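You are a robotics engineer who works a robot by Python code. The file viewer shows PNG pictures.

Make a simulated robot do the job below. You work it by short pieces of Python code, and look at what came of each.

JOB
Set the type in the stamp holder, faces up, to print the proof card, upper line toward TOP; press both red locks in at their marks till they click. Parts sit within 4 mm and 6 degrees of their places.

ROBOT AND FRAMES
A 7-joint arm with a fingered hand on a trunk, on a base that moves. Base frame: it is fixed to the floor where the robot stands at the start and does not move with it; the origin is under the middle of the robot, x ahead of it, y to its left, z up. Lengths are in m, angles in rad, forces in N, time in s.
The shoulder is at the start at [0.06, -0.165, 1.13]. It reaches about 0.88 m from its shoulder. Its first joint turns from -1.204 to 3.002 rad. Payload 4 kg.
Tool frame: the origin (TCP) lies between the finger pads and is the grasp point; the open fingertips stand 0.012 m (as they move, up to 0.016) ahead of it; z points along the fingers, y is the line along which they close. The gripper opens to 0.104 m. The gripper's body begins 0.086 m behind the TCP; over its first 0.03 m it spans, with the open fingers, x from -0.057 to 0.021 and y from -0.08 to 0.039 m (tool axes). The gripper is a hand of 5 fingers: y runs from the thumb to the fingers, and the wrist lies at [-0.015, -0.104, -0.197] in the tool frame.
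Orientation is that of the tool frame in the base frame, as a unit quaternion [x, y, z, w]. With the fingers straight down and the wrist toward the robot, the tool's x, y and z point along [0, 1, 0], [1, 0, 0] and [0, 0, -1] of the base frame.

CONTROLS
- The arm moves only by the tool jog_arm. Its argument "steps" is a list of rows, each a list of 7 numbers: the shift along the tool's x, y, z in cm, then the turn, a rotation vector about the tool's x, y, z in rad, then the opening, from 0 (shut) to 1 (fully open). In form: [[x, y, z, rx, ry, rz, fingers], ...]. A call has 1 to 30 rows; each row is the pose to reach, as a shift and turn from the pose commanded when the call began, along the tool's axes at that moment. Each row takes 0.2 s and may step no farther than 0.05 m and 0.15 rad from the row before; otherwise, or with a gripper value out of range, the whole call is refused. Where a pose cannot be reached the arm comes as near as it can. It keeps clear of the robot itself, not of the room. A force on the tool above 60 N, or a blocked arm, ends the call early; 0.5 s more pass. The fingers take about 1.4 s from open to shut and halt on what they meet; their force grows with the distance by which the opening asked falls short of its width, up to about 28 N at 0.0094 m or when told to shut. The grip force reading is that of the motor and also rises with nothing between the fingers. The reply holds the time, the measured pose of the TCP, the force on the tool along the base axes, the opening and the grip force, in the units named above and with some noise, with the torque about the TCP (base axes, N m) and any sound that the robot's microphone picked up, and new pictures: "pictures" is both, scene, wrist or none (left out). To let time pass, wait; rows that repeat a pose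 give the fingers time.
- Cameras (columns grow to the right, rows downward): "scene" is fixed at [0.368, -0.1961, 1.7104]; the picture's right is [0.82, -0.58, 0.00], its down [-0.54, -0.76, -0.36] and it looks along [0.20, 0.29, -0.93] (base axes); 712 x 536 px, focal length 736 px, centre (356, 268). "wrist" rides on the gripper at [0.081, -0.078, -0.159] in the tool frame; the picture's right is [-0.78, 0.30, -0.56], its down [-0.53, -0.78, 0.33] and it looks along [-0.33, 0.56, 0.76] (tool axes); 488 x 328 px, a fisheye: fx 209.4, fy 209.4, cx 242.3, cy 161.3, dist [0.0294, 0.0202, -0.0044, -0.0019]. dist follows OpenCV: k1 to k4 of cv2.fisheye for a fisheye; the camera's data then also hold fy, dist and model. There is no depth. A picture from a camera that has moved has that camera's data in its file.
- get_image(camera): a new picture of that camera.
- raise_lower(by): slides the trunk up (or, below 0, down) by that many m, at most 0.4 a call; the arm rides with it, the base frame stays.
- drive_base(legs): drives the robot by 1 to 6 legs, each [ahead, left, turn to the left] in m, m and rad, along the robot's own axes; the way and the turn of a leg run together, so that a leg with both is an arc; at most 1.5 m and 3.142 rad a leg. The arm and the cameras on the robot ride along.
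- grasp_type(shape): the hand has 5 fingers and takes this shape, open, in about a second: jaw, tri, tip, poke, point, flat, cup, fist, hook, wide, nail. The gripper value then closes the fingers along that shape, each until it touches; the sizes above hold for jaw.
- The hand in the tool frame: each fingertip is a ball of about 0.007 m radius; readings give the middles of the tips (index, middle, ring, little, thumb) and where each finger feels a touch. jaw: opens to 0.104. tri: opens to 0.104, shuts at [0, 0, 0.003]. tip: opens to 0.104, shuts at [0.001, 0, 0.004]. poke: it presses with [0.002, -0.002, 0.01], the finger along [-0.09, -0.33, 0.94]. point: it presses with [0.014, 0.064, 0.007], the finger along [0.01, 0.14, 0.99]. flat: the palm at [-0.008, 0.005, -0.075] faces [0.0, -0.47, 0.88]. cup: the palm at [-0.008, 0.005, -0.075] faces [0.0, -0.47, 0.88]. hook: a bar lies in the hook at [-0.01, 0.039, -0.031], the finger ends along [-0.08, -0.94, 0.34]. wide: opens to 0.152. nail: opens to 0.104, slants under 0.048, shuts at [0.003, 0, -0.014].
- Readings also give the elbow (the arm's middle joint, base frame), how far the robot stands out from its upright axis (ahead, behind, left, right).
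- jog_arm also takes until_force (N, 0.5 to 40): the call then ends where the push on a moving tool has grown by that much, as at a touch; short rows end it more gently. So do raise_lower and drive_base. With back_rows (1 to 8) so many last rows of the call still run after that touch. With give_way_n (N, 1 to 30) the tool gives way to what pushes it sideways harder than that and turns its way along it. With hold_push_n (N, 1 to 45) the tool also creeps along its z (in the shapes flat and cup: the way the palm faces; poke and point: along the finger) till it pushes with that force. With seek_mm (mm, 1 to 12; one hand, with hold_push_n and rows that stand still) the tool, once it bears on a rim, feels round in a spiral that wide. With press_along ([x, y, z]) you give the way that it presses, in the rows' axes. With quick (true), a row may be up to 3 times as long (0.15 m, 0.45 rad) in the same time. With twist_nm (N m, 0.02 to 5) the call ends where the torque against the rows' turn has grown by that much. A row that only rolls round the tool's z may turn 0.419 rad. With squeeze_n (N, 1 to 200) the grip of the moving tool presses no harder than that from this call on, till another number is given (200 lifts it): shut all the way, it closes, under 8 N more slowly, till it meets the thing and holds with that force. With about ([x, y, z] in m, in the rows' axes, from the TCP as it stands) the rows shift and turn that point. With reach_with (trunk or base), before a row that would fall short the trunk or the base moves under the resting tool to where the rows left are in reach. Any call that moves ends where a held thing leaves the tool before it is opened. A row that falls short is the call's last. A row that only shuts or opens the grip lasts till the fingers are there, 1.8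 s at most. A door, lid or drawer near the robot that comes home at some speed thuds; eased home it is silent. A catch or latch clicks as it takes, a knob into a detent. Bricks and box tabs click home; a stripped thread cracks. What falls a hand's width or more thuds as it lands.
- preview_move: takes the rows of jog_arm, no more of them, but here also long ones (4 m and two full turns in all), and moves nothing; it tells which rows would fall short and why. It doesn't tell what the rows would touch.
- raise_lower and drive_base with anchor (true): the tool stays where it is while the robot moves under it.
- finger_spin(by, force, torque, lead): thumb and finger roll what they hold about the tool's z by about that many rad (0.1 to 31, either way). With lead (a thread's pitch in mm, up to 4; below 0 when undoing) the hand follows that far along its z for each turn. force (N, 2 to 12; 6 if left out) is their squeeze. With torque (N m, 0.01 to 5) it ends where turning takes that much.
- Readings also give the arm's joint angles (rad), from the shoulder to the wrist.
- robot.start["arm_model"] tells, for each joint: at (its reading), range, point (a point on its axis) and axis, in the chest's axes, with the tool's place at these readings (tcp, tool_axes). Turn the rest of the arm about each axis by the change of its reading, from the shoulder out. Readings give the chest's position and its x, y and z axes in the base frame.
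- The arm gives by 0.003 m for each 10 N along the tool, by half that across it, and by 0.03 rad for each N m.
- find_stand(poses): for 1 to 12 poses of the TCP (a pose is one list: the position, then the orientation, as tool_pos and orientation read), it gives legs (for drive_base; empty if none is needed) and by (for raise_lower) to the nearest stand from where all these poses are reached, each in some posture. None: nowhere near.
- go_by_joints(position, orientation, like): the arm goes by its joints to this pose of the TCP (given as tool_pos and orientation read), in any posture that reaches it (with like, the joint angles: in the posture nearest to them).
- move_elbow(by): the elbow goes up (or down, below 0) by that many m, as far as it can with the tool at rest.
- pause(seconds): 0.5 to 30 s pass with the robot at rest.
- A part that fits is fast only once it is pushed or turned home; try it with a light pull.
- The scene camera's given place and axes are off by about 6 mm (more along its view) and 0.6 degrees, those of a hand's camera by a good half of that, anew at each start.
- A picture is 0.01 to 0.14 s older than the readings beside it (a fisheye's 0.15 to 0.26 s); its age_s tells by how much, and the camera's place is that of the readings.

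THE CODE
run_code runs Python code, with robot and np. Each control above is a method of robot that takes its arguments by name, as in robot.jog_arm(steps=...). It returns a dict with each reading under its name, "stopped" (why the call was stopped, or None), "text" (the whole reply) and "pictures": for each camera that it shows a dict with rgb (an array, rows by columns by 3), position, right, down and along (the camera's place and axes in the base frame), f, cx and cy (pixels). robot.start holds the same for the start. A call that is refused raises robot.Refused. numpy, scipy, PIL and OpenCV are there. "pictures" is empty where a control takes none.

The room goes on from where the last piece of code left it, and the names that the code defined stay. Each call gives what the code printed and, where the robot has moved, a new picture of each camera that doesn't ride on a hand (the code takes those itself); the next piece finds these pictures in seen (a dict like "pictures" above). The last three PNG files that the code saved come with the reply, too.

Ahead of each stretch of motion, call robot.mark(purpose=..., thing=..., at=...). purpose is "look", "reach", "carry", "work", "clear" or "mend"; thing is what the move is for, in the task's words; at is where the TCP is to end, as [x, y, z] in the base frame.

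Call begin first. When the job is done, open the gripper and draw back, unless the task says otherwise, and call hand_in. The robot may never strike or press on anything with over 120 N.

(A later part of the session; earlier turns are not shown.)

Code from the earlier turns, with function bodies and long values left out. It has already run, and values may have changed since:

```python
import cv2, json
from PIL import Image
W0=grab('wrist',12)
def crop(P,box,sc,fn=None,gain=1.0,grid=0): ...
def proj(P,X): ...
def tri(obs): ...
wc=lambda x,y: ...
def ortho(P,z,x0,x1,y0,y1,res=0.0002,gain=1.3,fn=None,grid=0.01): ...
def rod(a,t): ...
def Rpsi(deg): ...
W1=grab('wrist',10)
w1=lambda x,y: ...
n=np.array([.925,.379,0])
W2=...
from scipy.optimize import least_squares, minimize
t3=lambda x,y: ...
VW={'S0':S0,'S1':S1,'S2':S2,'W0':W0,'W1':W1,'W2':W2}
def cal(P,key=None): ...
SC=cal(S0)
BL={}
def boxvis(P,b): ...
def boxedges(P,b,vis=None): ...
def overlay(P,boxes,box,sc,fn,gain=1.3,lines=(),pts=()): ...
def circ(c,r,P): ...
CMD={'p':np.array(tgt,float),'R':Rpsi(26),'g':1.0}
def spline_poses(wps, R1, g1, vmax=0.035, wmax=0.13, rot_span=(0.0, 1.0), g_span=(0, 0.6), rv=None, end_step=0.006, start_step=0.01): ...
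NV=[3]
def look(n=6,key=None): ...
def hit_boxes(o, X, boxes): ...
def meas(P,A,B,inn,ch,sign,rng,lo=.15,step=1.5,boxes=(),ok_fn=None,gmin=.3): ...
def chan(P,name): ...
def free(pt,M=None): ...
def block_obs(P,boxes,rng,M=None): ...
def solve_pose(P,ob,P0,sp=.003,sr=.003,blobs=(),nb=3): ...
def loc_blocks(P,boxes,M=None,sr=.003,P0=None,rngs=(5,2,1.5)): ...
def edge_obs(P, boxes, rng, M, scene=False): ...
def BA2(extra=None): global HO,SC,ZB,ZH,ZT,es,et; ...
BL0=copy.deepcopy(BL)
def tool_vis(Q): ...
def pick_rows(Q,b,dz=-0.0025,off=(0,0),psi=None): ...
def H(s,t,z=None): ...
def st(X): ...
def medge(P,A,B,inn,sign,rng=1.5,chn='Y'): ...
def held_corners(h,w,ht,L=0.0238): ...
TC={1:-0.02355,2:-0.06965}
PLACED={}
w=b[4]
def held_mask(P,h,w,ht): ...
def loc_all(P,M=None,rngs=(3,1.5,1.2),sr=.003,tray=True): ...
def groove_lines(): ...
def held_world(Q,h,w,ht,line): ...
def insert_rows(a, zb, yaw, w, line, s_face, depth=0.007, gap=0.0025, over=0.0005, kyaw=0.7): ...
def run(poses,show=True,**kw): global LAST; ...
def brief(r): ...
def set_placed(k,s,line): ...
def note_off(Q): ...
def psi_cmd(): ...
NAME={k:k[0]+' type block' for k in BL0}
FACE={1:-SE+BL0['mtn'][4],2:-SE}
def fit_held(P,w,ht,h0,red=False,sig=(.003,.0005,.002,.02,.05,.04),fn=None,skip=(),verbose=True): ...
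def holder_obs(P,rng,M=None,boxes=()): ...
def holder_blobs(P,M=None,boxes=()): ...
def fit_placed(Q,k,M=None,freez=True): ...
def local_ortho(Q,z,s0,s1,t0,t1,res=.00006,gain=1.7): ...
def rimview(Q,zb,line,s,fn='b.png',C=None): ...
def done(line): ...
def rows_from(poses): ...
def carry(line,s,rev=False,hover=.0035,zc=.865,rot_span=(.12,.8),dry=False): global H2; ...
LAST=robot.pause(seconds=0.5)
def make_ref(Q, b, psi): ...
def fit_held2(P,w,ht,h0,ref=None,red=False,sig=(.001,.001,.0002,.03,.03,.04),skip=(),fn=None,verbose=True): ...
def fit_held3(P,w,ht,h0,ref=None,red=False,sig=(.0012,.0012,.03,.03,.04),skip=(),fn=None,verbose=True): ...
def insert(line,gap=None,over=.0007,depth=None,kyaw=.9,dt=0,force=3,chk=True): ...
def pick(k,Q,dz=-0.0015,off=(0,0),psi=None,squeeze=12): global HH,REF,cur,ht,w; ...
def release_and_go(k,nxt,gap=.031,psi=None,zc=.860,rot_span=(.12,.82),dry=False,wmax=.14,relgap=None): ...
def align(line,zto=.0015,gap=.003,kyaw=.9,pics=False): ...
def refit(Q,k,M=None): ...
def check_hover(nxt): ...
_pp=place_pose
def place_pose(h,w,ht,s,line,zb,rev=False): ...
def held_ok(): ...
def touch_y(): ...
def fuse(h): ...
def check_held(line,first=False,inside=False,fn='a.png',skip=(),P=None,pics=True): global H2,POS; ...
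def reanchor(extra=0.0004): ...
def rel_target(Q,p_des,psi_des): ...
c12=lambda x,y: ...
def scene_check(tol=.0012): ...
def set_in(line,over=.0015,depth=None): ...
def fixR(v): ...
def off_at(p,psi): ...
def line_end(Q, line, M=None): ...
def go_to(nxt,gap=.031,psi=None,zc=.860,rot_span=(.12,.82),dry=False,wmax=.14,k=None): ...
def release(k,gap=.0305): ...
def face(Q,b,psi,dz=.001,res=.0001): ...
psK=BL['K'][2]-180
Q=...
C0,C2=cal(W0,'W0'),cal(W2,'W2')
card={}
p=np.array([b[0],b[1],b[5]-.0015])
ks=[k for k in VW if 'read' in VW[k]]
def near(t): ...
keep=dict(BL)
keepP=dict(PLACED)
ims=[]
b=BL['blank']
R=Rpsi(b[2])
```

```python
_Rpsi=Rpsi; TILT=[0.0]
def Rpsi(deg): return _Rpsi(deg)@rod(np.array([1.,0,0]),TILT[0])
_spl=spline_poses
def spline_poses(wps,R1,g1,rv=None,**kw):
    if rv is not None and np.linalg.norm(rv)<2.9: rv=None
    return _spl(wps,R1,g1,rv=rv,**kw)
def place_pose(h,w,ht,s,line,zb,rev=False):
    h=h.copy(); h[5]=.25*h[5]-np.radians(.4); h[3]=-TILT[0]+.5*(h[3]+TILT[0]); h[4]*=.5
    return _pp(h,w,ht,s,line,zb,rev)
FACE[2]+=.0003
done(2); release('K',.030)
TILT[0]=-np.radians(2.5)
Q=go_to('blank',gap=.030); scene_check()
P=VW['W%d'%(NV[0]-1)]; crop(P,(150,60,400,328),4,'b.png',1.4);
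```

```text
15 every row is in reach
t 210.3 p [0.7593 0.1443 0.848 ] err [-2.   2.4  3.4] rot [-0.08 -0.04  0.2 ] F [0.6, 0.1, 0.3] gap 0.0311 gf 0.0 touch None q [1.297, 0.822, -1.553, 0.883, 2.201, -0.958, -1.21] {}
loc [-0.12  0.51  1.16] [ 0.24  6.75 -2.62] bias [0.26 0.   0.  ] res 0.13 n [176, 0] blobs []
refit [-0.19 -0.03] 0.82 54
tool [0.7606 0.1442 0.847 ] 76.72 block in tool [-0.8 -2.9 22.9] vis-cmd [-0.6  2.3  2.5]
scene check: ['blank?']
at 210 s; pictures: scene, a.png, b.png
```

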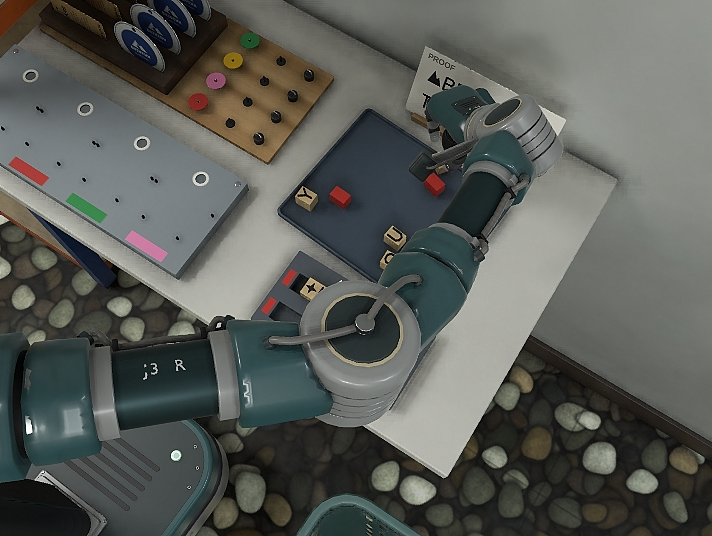

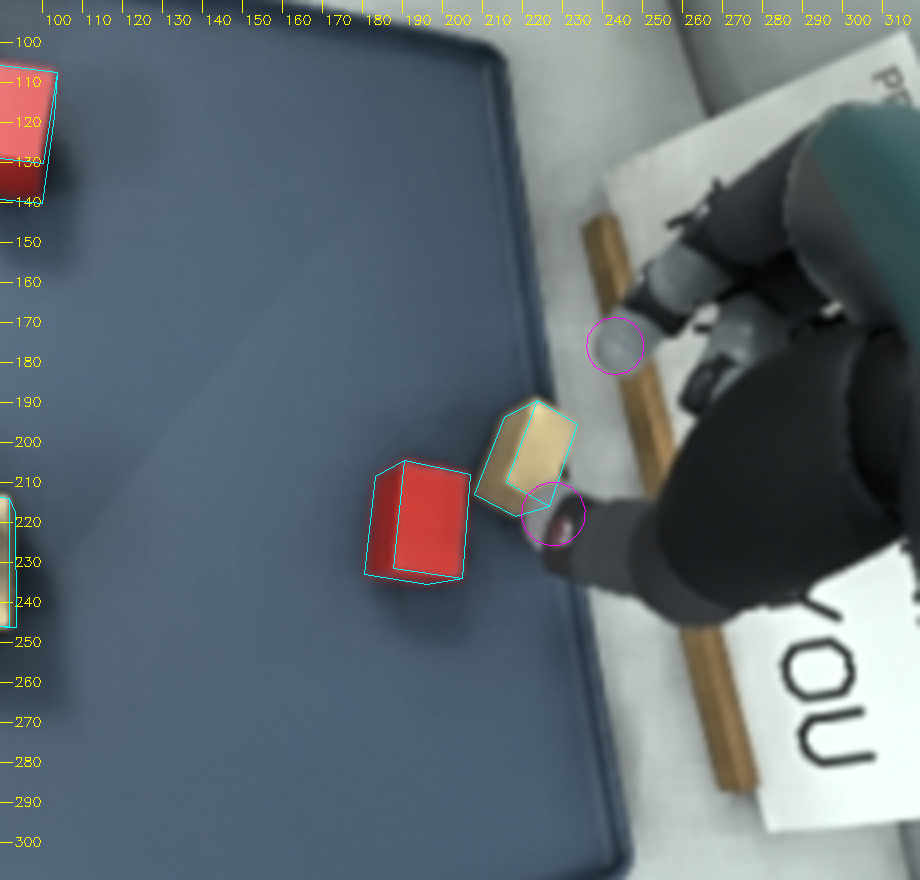

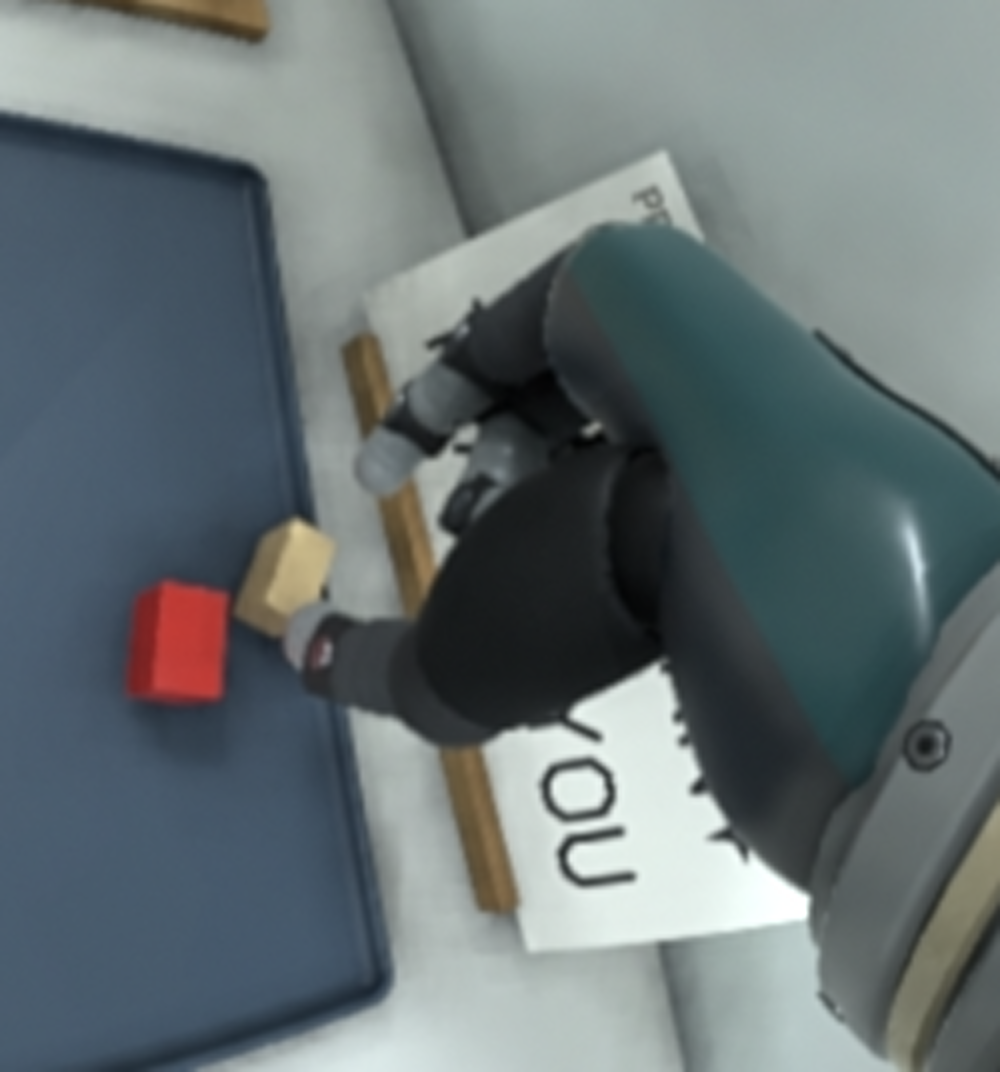

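```python
order=[('mtn',14.8),('B',27.4),('R',46.4),('T',57.3),('H',70.1),('A',83.1),('N1',95.4),('I',109.4),('V',131.8),('E',143.7),('N3',157.1),('N2',171.5),('star',184.3),('K',197.8)]
ks=[k for k in VW if 'read' in VW[k]]
keep=dict(BL); keepP=dict(PLACED); HQ={}
import io,contextlib
for t in(11.8,25.0,44.0,54.9,68.1,107.2,129.8,169.1,181.9):
    BL.clear(); BL.update({k:v for k,v in BL0.items() if k not in[a for a,tt in order if tt<t]}); PLACED.clear(); PLACED.update({k:v for k,v in keepP.items() if k in[a for a,tt in order if tt<t]})
    if t>90: BL['L1']=keep['L1']
    with contextlib.redirect_stdout(io.StringIO()): HQ[t]=(loc_all(VW[near(t)],rngs=(4,1.5,1.2)),dict(BL))
BL.clear(); BL.update(keep); PLACED.clear(); PLACED.update(keepP)
def multifit(k,ts,b,free_=(0,1,2,3,4,5)):
    b=b.copy(); red=k[0]=='L'; free_=list(free_)
    for rng in(2,1.2):
        ob=[]
        for t in ts:
            Q,bl=HQ[t]; vis=boxvis(Q,b); oth=[c for j,c in bl.items() if j!=k]
            for i,(kind,A,B,inn) in enumerate(boxedges(Q,b,vis)):
                okf=(lambda i,o,pt:free(pt)&(i[:,0]>o[:,0]+25)) if kind=='top_in' else (lambda i,o,pt:(i[:,0]-i[:,2]>8)&(o[:,0]-o[:,2]<(15 if red else 3))&(o[:,0]<90)&free(pt))
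                X,pt,nn=meas(Q,A,B,inn,chan(Q,'R'),1,rng,step=1.2,boxes=oth,ok_fn=okf,gmin=3)
                if len(X): ob.append((Q,vis,i,(X-A)@(B-A)/((B-A)@(B-A)),pt,nn,0 if kind=='top' else 1 if kind=='top_in' else 2))
        def f(x):
            c=b.copy(); c[free_]=x[:-3]; r=[]
            for Q,vis,i,t,pt,nn,cl in ob:
                e=boxedges(Q,c,vis)[i]; r.append((((proj(Q,e[1]+(e[2]-e[1])*t[:,None])-pt)*nn).sum(1)-x[-3+cl])/.4)
            return np.concatenate(r+[(x[-3:]-[.35,.15,.15])/.05])
        s=least_squares(f,np.r_[b[free_],.35,.15,.15],loss='soft_l1',x_scale=list(np.array([.001,.001,3,.001,.001,.001,.001])[free_])+[.3]*3); b[free_]=s.x[:-3]
    print(k,b,'L,w,h',(np.array([b[3],b[4],b[5]-b[6]])*1e3).round(2),s.x[-3:],round(np.median(abs(s.fun))*.4,2),len(s.fun)); return b
bL2=multifit('L2',[11.8,25.0,44.0,107.2,129.8,169.1],BL['L2'])
bL1a=multifit('L1',[11.8,25.0,54.9,68.1],BL0['L1'])
bL1=multifit('L1',[107.2,169.1,181.9,129.8],BL['L1'])
bb=multifit('blank',[11.8,25.0,44.0,107.2,129.8],BL['blank'])
for k in('star','U','O'): multifit(k,[11.8,25.0,44.0,54.9,107.2,129.8,169.1,181.9],BL0[k])
multifit('Y',[68.1,169.1,107.2,25.0],BL0['Y']);
```

```text
L2 [ 0.7343  0.1179 94.1931  0.0241  0.0158  0.8263  0.8065] L,w,h [24.12 15.78 19.76] [0.3005 0.2832 0.0806] 0.1 603
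L1 [  0.6035   0.1207 112.4214   0.0239   0.0158   0.8263   0.8065] L,w,h [23.85 15.8  19.76] [ 0.3629  0.2179 -0.104 ] 0.11 382
L1 [  0.6169   0.1758 107.3235   0.0233   0.0157   0.827    0.8065] L,w,h [23.3  15.7  20.46] [0.25   0.6524 0.0239] 0.14 399
blank [ 0.761   0.1419 76.7369  0.0239  0.0128  0.824   0.8065] L,w,h [23.88 12.83 17.51] [0.3482 0.1799 0.1366] 0.08 386
star [  0.672    0.1167 102.3692   0.0239   0.0189   0.827    0.8065] L,w,h [23.94 18.9  20.46] [0.3084 0.2849 0.1708] 0.1 877
U [  0.6424   0.0845 105.3941   0.0237   0.0175   0.8276   0.8065] L,w,h [23.66 17.52 21.08] [0.337  0.5871 0.1736] 0.12 844
O [  0.6179   0.0589 113.4143   0.0239   0.0187   0.8271   0.8065] L,w,h [23.86 18.74 20.6 ] [0.2816 0.3728 0.2386] 0.12 794
Y [  0.5786   0.2006 112.3552   0.0237   0.0185   0.8272   0.8065] L,w,h [23.74 18.48 20.66] [0.2055 0.1897 0.1176] 0.11 361
at 210 s; pictures: none, as the robot has not moved
```

```python
BL['L2']=bL2; bL1[3:6]=[.0239,.0158,.8263]; bL1=multifit('L1',[107.2,169.1,181.9,129.8],bL1,(0,1,2)); BL['L1']=bL1; BL['L2'][3]=.0239; BL['blank']=bb
for k in('L1','L2','blank'): BL0[k]=BL[k].copy()
def block_obs(P,boxes,rng,M=None):
    ob=[]
    for k,b in boxes.items():
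        lim=15 if k[0]=='L' else 2
        okf=lambda i,o,pt:(i[:,0]-i[:,2]>8)&(o[:,0]-o[:,2]<lim)&(o[:,0]<90)&free(pt,M)
        oth=[c for j,c in boxes.items() if j!=k]
        for kind,A,B,inn in boxedges(P,b):
            if kind=='top_in': continue
            X,pt,nn=meas(P,A,B,inn,chan(P,'R'),1,rng,boxes=oth,ok_fn=okf,gmin=4)
            if len(X): ob.append((X,pt,nn,0))
    return ob
Q=loc_all(P,rngs=(4,1.5,1.2)); b=BL['blank']; Rr=Rpsi(b[2]); p,R=tool_vis(Q); print(p,R.T@(np.array([b[0],b[1],b[5]])-p))
des=np.array([b[0],b[1],b[5]+.0002])+Rr[:,0]*.001-Rr[:,1]*.0003
p1,R1=rel_target(Q,des,b[2]); p0=CMD['p'].copy(); g=CMD['g']; print((p1-p0)*1e3)
robot.mark(purpose='reach',thing=NAME['blank'],at=des.round(4).tolist())
r=run([(np.r_[p1[:2],p0[2]+(p1-p0)[2]*c],R1,g) for c in(.2,.45,.7,.9,1,1)],until_force=2.5)
P=look(); Q=loc_all(P); p,R=tool_vis(Q); tips=np.array(LAST['fingertips']); print('block in tool',R.T@(np.array([b[0],b[1],b[5]])-p),'tips z',[(p+R@t).round(4) for t in tips[[0,4]]])
overlay(Q,BL.values(),(180,150,290,260),8,'a.png',1.5,lines=sum([circ(p+R@t,.007,Q) for t in tips[[0,4]]],[]))
```

```text
L1 [  0.6169   0.1759 107.385    0.0239   0.0158   0.8263   0.8065] L,w,h [23.9  15.8  19.76] [ 0.2723  0.3674 -0.0882] 0.18 401
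loc [0.07 0.97 1.23] [0.4  6.51 0.31] bias [0.12 0.   0.  ] res 0.17 n [295, 0] blobs []
[0.7609 0.1439 0.8469] [-0.0005 -0.0029  0.0227]
[ -0.8973  -2.0364 -22.6343]
t 211.8 p [0.7586 0.1434 0.8236] err [-1.8  3.5  1.7] rot [-0.18  0.08  0.18] F [-0.4, -0.2, 0.6] gap 0.0311 gf 0.1 touch None q [1.246, 0.799, -1.531, 0.84, 2.21, -0.944, -1.255] {}
loc [ 0.3   1.31 -0.34] [-5.02  3.59  1.51] bias [0.12 0.   0.  ] res 0.17 n [306, 0] blobs []
block in tool [-0.0015  0.0003  0.0006] tips z [array([0.765 , 0.1639, 0.8222]), array([0.754 , 0.1199, 0.8203])]
at 212 s; pictures: scene, a.png
```

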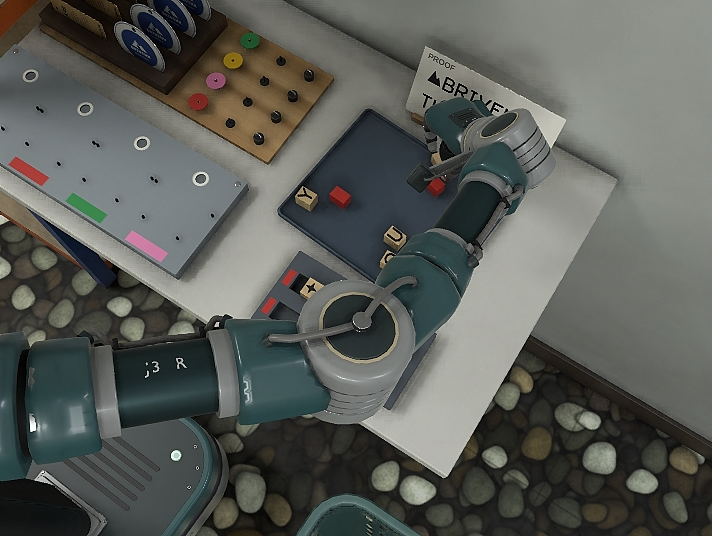

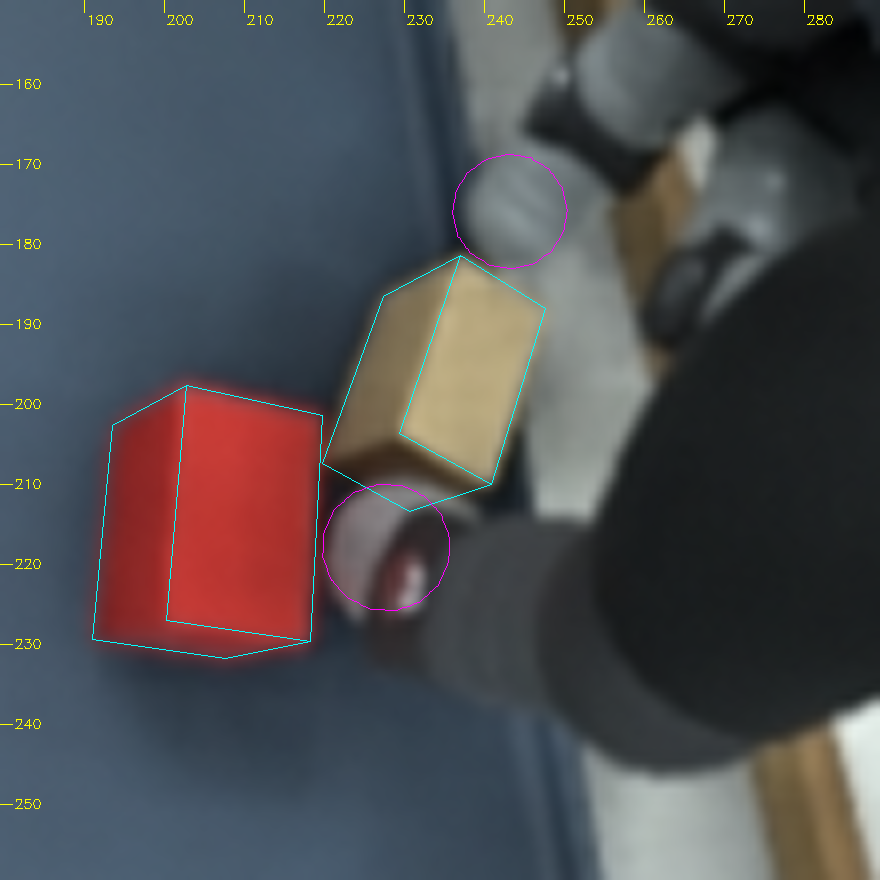

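```python
p1=CMD['p']+[0,0,-.0009]
r=run([(p1,CMD['R'],CMD['g']),(p1,CMD['R'],0.0)],squeeze_n=11)
cur='blank'; w=b[4]; ht=b[5]-b[6]; BL.pop('blank'); REF=None
P=look(); h0=np.array([-.0015,.0003,0,-TILT[0],0,0]); Q=loc_all(P,held_mask(P,h0,w,ht)); p,R=tool_vis(Q)
h0[:3]=R.T@(np.array([b[0],b[1],b[5]])-p); print('expected',h0[:3]*1e3); h0[2]=.5*(h0[2]-.0003); h0[1]=.0003
HH=fit_held3(P,w,ht,h0,None,sig=(.002,.0012,.02,.02,.04),fn='b.png')
if held_ok(): Q=carry(2,FACE[2]+w/2+.004,hover=.003)
```

```text
t 213.2 p [0.7599 0.144  0.8234] err [-0.5  4.1  2.4] rot [-0.3   0.1   0.18] F [0.9, -0.1, -0.6] gap 0.0216 gf 11.3 touch [[0.0007, 0.013, 0.0026], [0.0013, -0.0117, 0.0028]] q [1.244, 0.796, -1.529, 0.834, 2.21, -0.946, -1.257] {}
loc [0.62 0.05 0.91] [-0.96  0.31 -0.56] bias [0.13 0.   0.  ] res 0.14 n [276, 0] blobs []
expected [-0.957  -0.3146 -1.3274]
held top [-0.46  1.52 -0.81] rot [ 2.65  0.89 -4.08] bottom [-0.22  0.7  16.67] bias [0.223 0.111 0.   ] photo None bot1:23/0.19 vert1:13/0.28 nvert1:3/0.12 botn2:3/0.02 in1:27/0.10 topr2:21/0.21 topf2:15/-0.41
16 every row is in reach
t 217.3 p [0.4835 0.0208 0.8383] err [-0.8  0.5  2.3] rot [0.02 0.03 0.35] F [0.9, 0.4, -0.5] gap 0.0184 gf 10.9 touch [[-0.0001, 0.0129, 0.0043], [0.0009, -0.0113, 0.0033]] q [1.204, 1.719, -1.887, 2.335, 0.332, -0.658, 1.25] {}
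held top [-0.03  1.   -0.81] rot [ 1.86  1.25 -0.92] bottom [ 0.35  0.43 16.68] bias [0.204 0.049 0.   ] photo None bot1:28/0.20 vert1:13/0.28 botn1:2/-0.69 botn2:3/0.11 in1:10/0.06 topr1:2/0.30 topf2:15/-0.62
touch y 0.72 vis y 0.86 -> dy 0.32
loc [-0.64 -0.55 -0.47] [-7.43 -6.14 -0.18] bias [ 0.27 -0.22 -0.06] res 0.09 n [154, 77] blobs [[-0.03, 0.02], [-0.05, 0.06]]
block bottom: s 11.59 (right face 5.17, left 18.00) t off -1.64  z over rim 2.45 yaw -0.08 | vis-cmd [-1.9  2.2  2. ]
tool s,t,z [ 11.58 -72.65] 19.76 cmd [  8.86 -71.68] 17.75 face 1.12
at 217 s; pictures: scene, b.png, a.png
```

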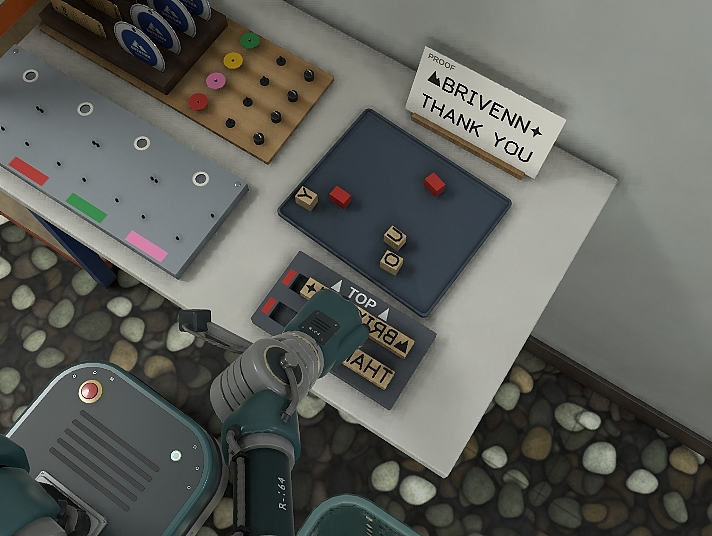

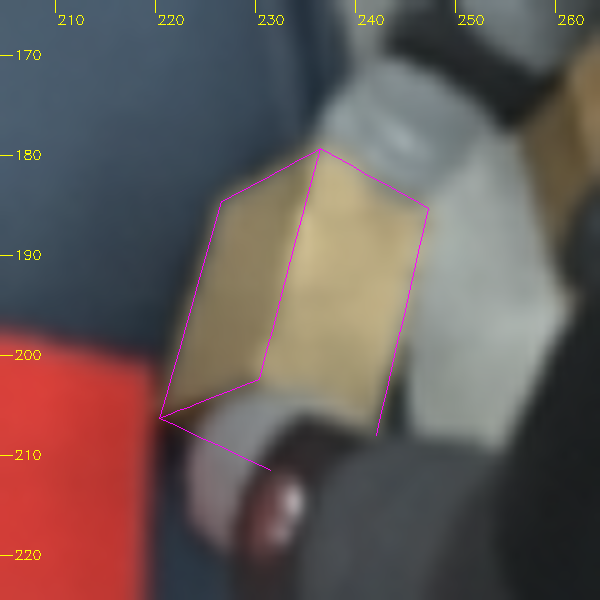

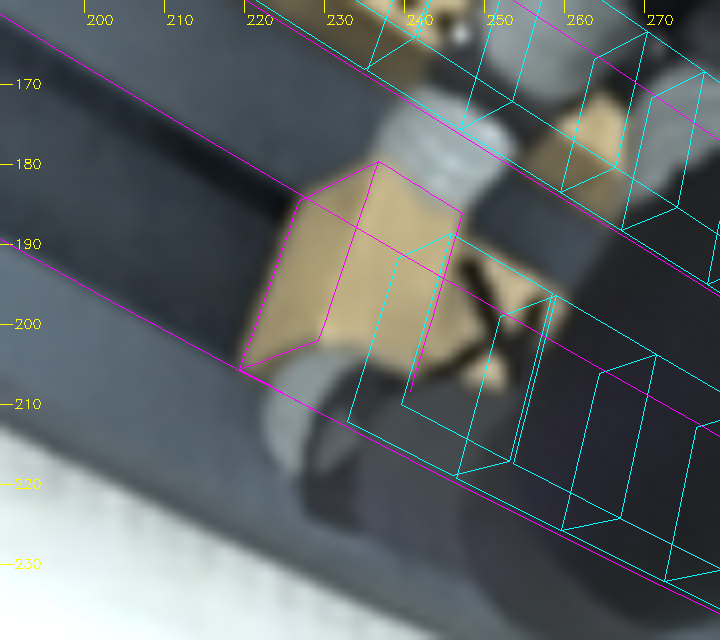

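```python
r=set_in(2,over=.0016); scene_check()
```

```text
t 217.9 p [0.4853 0.0208 0.8367] err [-0.9  0.9  1.7] rot [0.02 0.03 0.28] F [0.1, 0.0, 0.0] gap 0.0184 gf 11.8 touch [[0.0005, 0.0128, 0.0043], [0.0012, -0.011, 0.0021]] q [1.203, 1.712, -1.888, 2.328, 0.33, -0.656, 1.253] {}
held top [-0.43  1.41 -0.15] rot [ 2.02  1.65 -1.18] bottom [ 0.07  0.79 17.34] bias [0.21  0.108 0.   ] photo None bot1:27/0.20 vert1:13/0.30 botn1:2/-0.20 botn2:4/0.25 in1:11/0.11 topr1:4/0.30 topf2:15/-0.60
loc [ 0.17 -2.53 -0.46] [-8.18 -6.91  0.71] bias [ 0.26 -0.2  -0.07] res 0.1 n [151, 75] blobs [[-0.01, -0.01], [-0.06, 0.05]]
block bottom: s 10.76 (right face 4.35, left 17.18) t off 0.73  z over rim 0.93 yaw 0.18 | vis-cmd [-1.3  2.6  1.4]
tool s,t,z [ 10.7  -70.32] 18.23 cmd [  7.81 -70.04] 16.8 face 1.12
t 219.6 p [0.4862 0.0178 0.832 ] err [-1.4  2.5  3.2] rot [0.02 0.03 0.44] F [-2.0, 1.6, 0.4] gap 0.0184 gf 11.1 touch [[0.0005, 0.0125, 0.0034], [0.0011, -0.0123, 0.0028]] q [1.196, 1.712, -1.895, 2.311, 0.314, -0.635, 1.262] {}
held top [-0.29  1.21 -0.15] rot [ 2.85  2.46 -1.58] bottom [ 0.45  0.33 17.32] bias [0.22  0.103 0.   ] photo None vert1:14/0.21 in1:22/0.06 topf2:15/-0.38
loc [-1.53 -2.1   0.21] [-8.51 -3.91 -0.3 ] bias [ 0.27 -0.23 -0.06] res 0.1 n [156, 92] blobs [[0.03, -0.02], [-0.01, 0.07]]
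block bottom: s 7.58 (right face 1.17, left 14.00) t off 0.55  z over rim -4.20 yaw 0.64 | vis-cmd [-1.2  4.   2.5]
tool s,t,z [  7.14 -70.06] 13.1 cmd [  2.98 -70.49] 10.62 face 1.12
IN
scene check: []
at 220 s; pictures: scene, b.png
```

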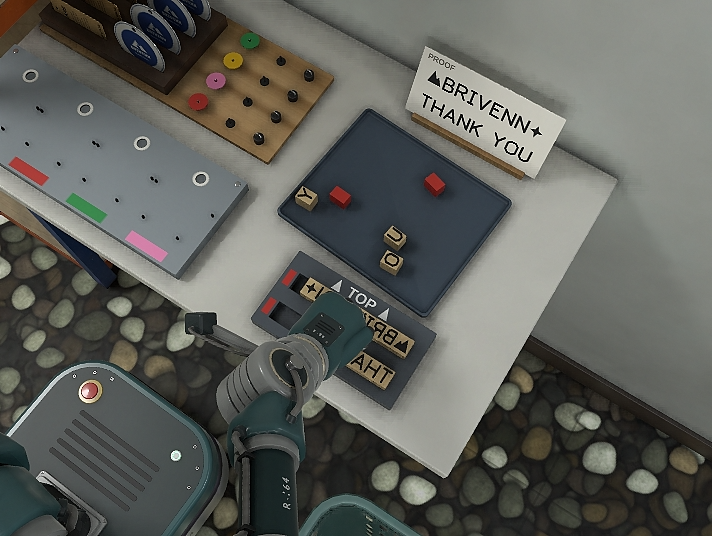

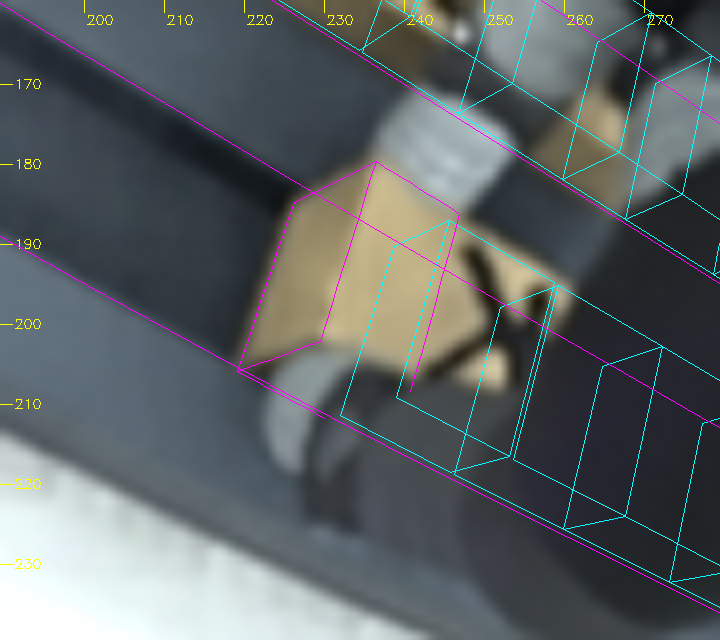

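```python
done(2); release('blank',.030); TILT[0]=0.0
Q=go_to('Y',gap=.030); scene_check()
try: line_end(Q,1); line_end(Q,2)
except Exception as ex: print(ex)
for s_ in(.023,.042,.06,.079): print(s_,robot.preview_move(steps=rows_from([(H(s_,TC[2],.86),Rpsi(22),0),(H(s_,TC[2],.83),Rpsi(22),0)]))['text'].split('\nfing')[0])
```

```text
19 every row is in reach
t 225.2 p [0.5772 0.202  0.8447] err [-1.1  1.5  1.4] rot [0.   0.   0.31] F [-0.2, -0.7, 0.3] gap 0.0276 gf 0.1 touch None q [1.232, 0.986, -1.515, 1.543, 2.014, -1.061, -1.262] {}
loc [ 0.4   1.57 -0.07] [ 0.   -4.98  3.3 ] bias [ 0.3  -0.09  0.3 ] res 0.1 n [114, 98] blobs [[0.11, 0.31], [0.19, 0.53], [-0.63, -0.69]]
refit [-0.39 -0.05] -0.41 73
tool [0.5787 0.2014 0.845 ] 112.24 block in tool [ 0.3 -0.8 17.5] vis-cmd [0.4 0.9 1.7]
scene check: ['U?', 'O?']
line 1 star left face 69.29 model 68.72 n=28
line 2 blank left face 14.34 model 13.95 n=18
0.023 every row is in reach
0.042 every row is in reach
0.06 every row is in reach
0.079 every row is in reach
at 225 s; pictures: scene, a.png
```

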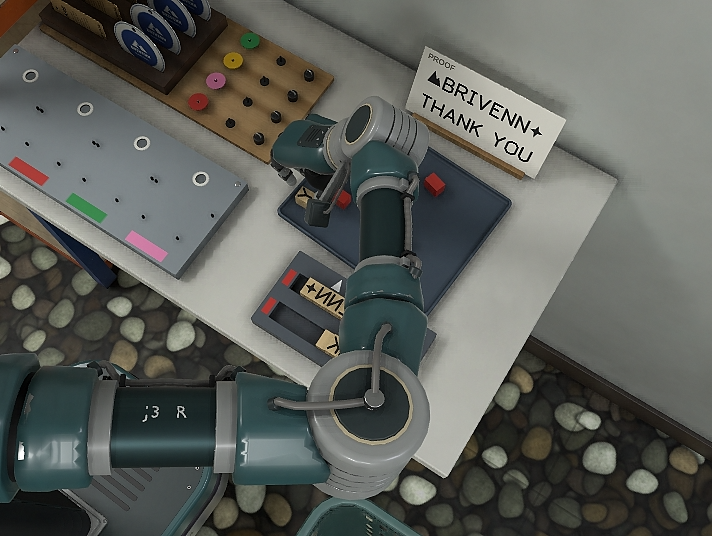

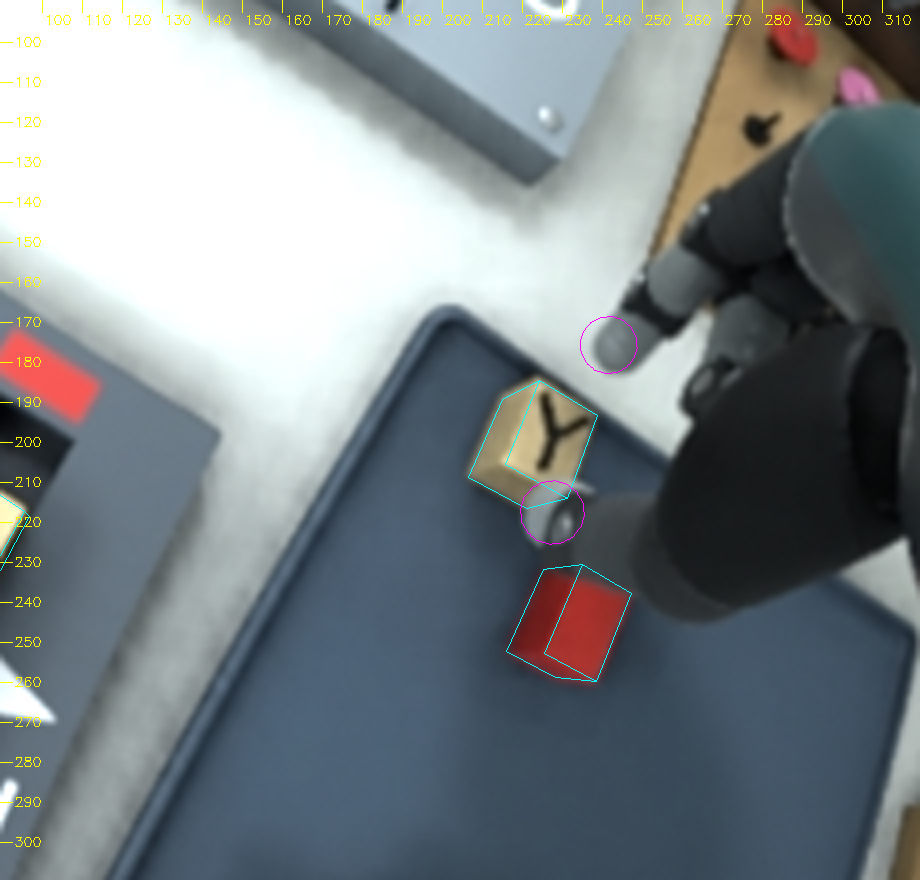

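```python
FACE[2]+=.0002; BL['Y'][4]=.0184
Q=pick('Y',Q,dz=-.0007)
if held_ok():
    Q=carry(2,FACE[2]+w/2+.004,hover=.003)
    if Q is not None and held_ok(): r=set_in(2,over=.0018)
scene_check()
```

```text
corr [  0.   -1.2 -18.2] -0.4
t 227.6 p [0.5769 0.2    0.8273] err [-1.4  0.7  2.2] rot [0.09 0.13 0.23] F [-0.8, 0.0, -0.3] gap 0.0187 gf 12.0 touch [[0.0004, 0.0127, 0.004], [-0.0002, -0.0125, 0.0038]] q [1.216, 0.977, -1.548, 1.522, 2.025, -1.021, -1.29] {}
loc [0.46 0.7  1.16] [-4.66 -7.68 -0.79] bias [ 0.18 -0.12  0.15] res 0.11 n [42, 127] blobs [[0.31, 0.27], [0.31, 0.33], [-0.57, -0.7]]
expected [-1.46 -0.3  -1.53] vis-cmd [-1.2  0.9  0.9]
held top [-1.09  0.29 -1.53] rot [ 0.3   0.68 -1.3 ] bottom [-0.85  0.18 19.39] bias [0.281 0.106 0.005] photo 4.3 bot1:28/0.29 vert1:15/0.39 nvert1:9/0.21 botn1:6/0.40 botn2:1/0.50 in1:12/0.55 topr1:14/-0.19 topf2:11/-0.50
19 every row is in reach
t 231.8 p [0.4791 0.0379 0.8437] err [-1.2  1.6  4.2] rot [0.   0.   0.13] F [0.1, 0.8, 0.2] gap 0.0188 gf 11.8 touch [[0.0005, 0.0108, 0.0043], [0.0014, -0.0114, 0.0025]] q [1.037, 1.674, -1.682, 2.361, 0.426, -0.728, 1.216] {}
held top [-0.47  0.08 -1.53] rot [1.1  1.56 0.95] bottom [ 0.1  -0.31 19.38] bias [0.292 0.064 0.008] photo 4.0 bot1:27/0.30 vert1:16/0.40 nvert1:9/0.11 botn1:7/0.40 topr1:4/-0.25 topf1:1/0.50 topf2:13/-0.50
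touch y -0.10 vis y -0.01 -> dy 0.35
loc [ 0.81 -3.31  0.29] [-9.22 -8.12 -1.35] bias [ 0.3  -0.21 -0.13] res 0.15 n [103, 58] blobs [[0.0, 0.06], [-0.01, 0.01]]
block bottom: s 27.23 (right face 18.03, left 36.43) t off 0.95  z over rim 4.18 yaw -1.32 | vis-cmd [-0.1  2.4  2.9]
tool s,t,z [ 27.45 -68.53] 24.27 cmd [ 25.22 -69.33] 21.32 face 14.15
t 233.6 p [0.4809 0.0327 0.8299] err [-1.   1.9  2.1] rot [0.16 0.03 0.02] F [-0.5, 1.2, 0.6] gap 0.0188 gf 11.8 touch [[0.0007, 0.0108, 0.0041], [0.0016, -0.0132, 0.0034]] q [1.016, 1.667, -1.698, 2.325, 0.394, -0.679, 1.22] {}
held top [-0.66  0.24 -0.82] rot [0.29 1.11 0.99] bottom [-0.26  0.13 20.1 ] bias [0.288 0.032 0.008] photo 3.4 vert1:15/0.30 nvert1:3/0.31 in1:11/0.20 topf2:12/-0.65
loc [ 0.76 -3.44  0.52] [ -8.28 -10.55  -1.48] bias [ 0.23 -0.23  0.02] res 0.12 n [104, 63] blobs [[0.02, 0.04], [-0.0, 0.0]]
block bottom: s 22.97 (right face 13.77, left 32.17) t off 0.07  z over rim -8.04 yaw -0.30 | vis-cmd [-0.9  3.5  2.4]
tool s,t,z [ 23.14 -69.46] 12.06 cmd [ 19.53 -69.94] 9.64 face 14.15
IN
scene check: []
at 234 s; pictures: scene, a.png, b.png
```

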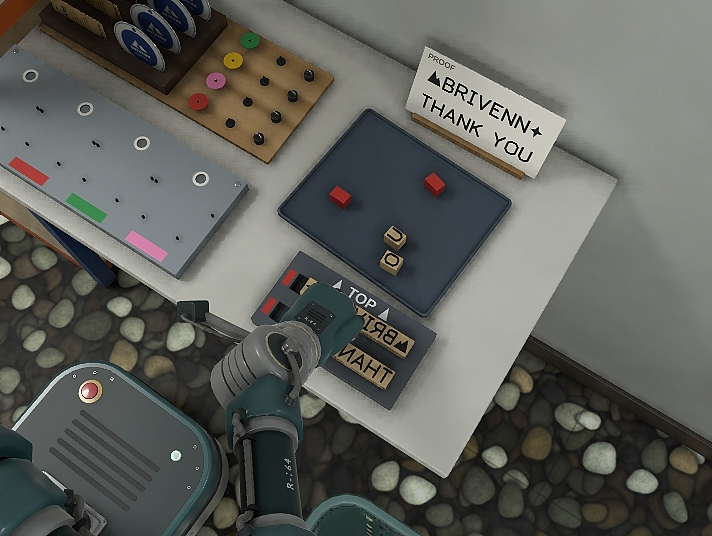

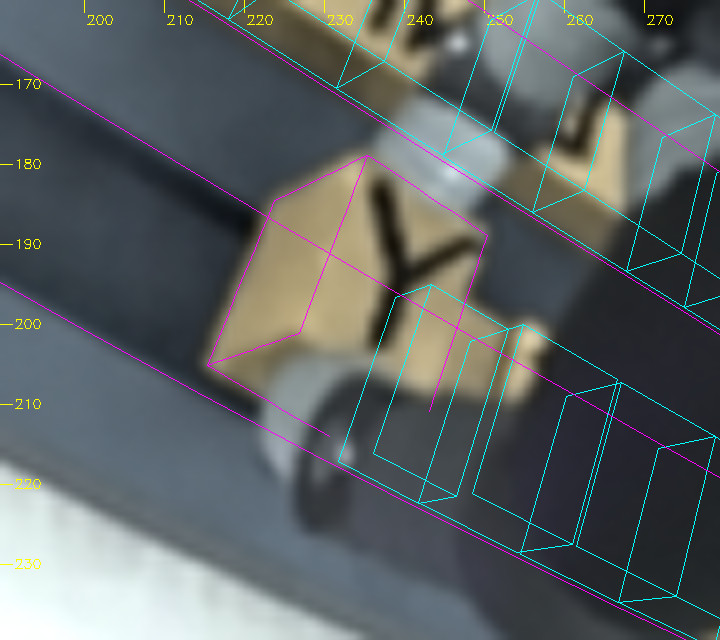

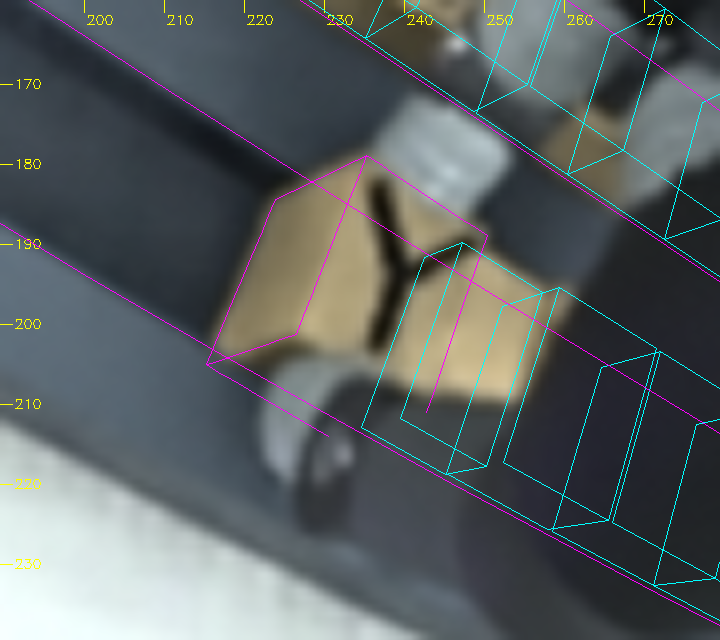

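```python
BL0['Y'][4]=.0184; done(2); release('Y',.031)
Q=go_to('O',gap=.031); scene_check()
try: line_end(Q,1); line_end(Q,2)
except Exception as ex: print(ex)
```

```text
18 every row is in reach
t 239.0 p [0.6173 0.0626 0.8449] err [-0.8  3.1  1.9] rot [0.   0.   0.32] F [-0.6, -0.2, -1.1] gap 0.0315 gf 0.0 touch None q [1.147, 1.134, -1.403, 1.314, 2.119, -1.29, -1.628] {}
loc [-0.58 -0.9  -2.02] [-5.99  0.56  0.72] bias [0.44 0.05 0.2 ] res 0.15 n [84, 30] blobs [[0.0, 0.53], [-0.08, 0.57], [-0.32, 0.0], [-0.1, -0.09]]
refit [-0.51 -0.19] 0.26 66
tool [0.6172 0.0606 0.8451] 113.48 block in tool [-0.  -1.6 17.6] vis-cmd [-0.9  1.   2.1]
scene check: ['U?']
line 1 star left face 70.08 model 68.72 n=20
line 2 Y left face 33.42 model 32.55 n=19
at 239 s; pictures: scene, a.png
```

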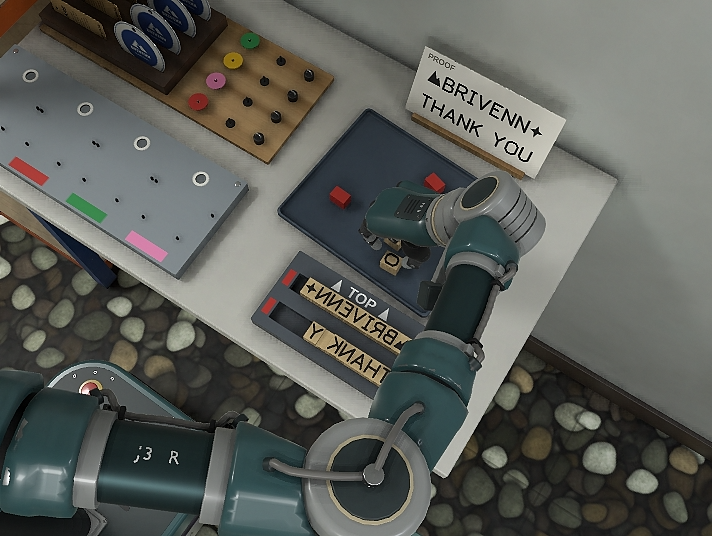

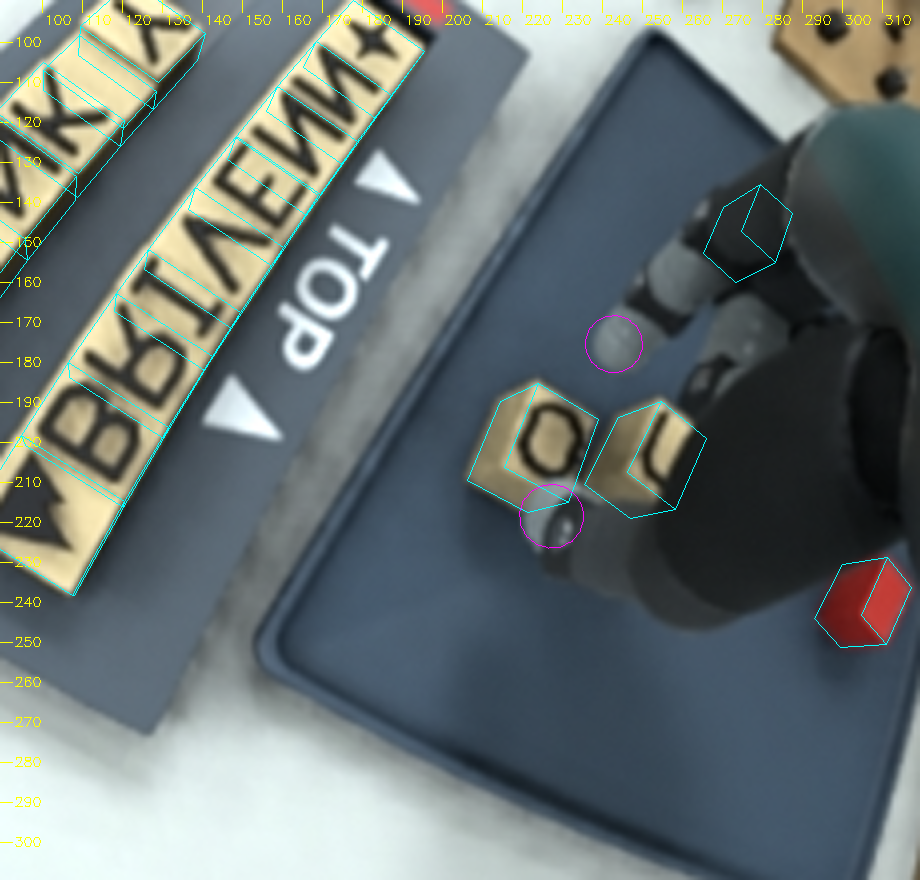

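```python
Q=pick('O',Q,dz=-.0012)
if held_ok():
    Q=carry(2,FACE[2]+w/2+.0042,hover=.003)
    if Q is not None and held_ok(): r=set_in(2,over=.0018)
scene_check()
```

```text
corr [  0.9  -1.8 -18.8] -0.26
t 241.4 p [0.6195 0.0608 0.8256] err [0.5 3.1 1.4] rot [0.   0.   0.47] F [-0.8, 0.0, -0.4] gap 0.0203 gf 12.3 touch [[0.0, 0.0111, 0.0043], [-0.0008, -0.0129, 0.0037]] q [1.112, 1.117, -1.401, 1.278, 2.121, -1.272, -1.665] {}
loc [-0.99 -0.19 -0.24] [-4.31 -3.1   1.02] bias [ 0.07 -0.19 -0.31] res 0.1 n [17, 25] blobs [[0.38, 0.18], [0.15, 0.11], [-0.03, -0.12], [-0.07, 0.04]]
expected [ 0.25  0.64 -3.01] vis-cmd [-0.5  0.8  0.3]
held top [ 0.89 -0.68 -3.01] rot [ 0.42  1.05 -0.63] bottom [ 1.27 -0.84 17.9 ] bias [0.289 0.187 0.003] photo 3.0 bot1:28/0.29 vert1:16/0.30 nvert1:2/-0.14 botn1:8/0.26 in1:4/1.02 topr2:1/-0.21 topf1:4/-0.16
18 every row is in reach
t 245.3 p [0.4728 0.0545 0.8405] err [-1.1  2.6  2.4] rot [-0.09  0.06  0.47] F [-0.6, -0.1, 0.0] gap 0.0195 gf 12.2 touch [[-0.0005, 0.0102, 0.004], [0.0001, -0.0142, 0.003]] q [0.965, 1.63, -1.625, 2.384, 0.382, -0.78, 1.271] {}
held top [ 1.1  -1.1  -3.01] rot [ 1.16  1.42 -0.55] bottom [ 1.62 -1.52 17.9 ] bias [0.231 0.176 0.001] photo 4.8 bot1:28/0.24 vert1:16/0.29 nvert1:5/-0.10 botn1:8/0.31 topr1:3/0.01 topf1:2/-0.40 topf2:2/-0.20
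touch y -1.45 vis y -1.23 -> dy 0.28
loc [ 1.69 -3.11  0.75] [ -9.71 -10.33   1.04] bias [ 0.29 -0.24 -0.16] res 0.13 n [83, 35] blobs [[0.05, 0.05], [-0.01, -0.02]]
block bottom: s 46.44 (right face 37.13, left 55.75) t off -0.28  z over rim 4.28 yaw 0.55 | vis-cmd [-0.2  3.1  2.9]
tool s,t,z [ 45.02 -68.48] 22.73 cmd [ 42.08 -69.43] 19.87 face 32.55
t 247.0 p [0.4753 0.0486 0.8307] err [-1.2  2.5  3.3] rot [0.22 0.12 0.56] F [-0.2, 3.0, 0.8] gap 0.019 gf 12.1 touch [[0.0008, 0.011, 0.0055], [0.0004, -0.0142, 0.0035]] q [0.948, 1.623, -1.639, 2.354, 0.347, -0.75, 1.297] {}
held top [ 1.07 -0.82 -2.44] rot [ 0.15  0.85 -0.9 ] bottom [ 1.38 -0.88 18.48] bias [ 0.254  0.165 -0.006] photo 4.9 vert1:15/0.31 nvert1:5/0.01 in1:3/0.99 topf1:2/-0.30 topf2:3/-0.20
loc [ 0.93 -3.16  0.81] [-8.77 -9.63 -1.57] bias [ 0.25 -0.27 -0.12] res 0.16 n [91, 44] blobs [[0.11, 0.04], [0.03, 0.01]]
block bottom: s 41.83 (right face 32.52, left 51.14) t off 0.47  z over rim -6.80 yaw 0.47 | vis-cmd [-0.8  4.7  2.4]
tool s,t,z [ 40.34 -68.1 ] 11.65 cmd [ 35.7  -69.11] 9.21 face 32.55
IN
scene check: []
at 247 s; pictures: scene, a.png, b.png
```

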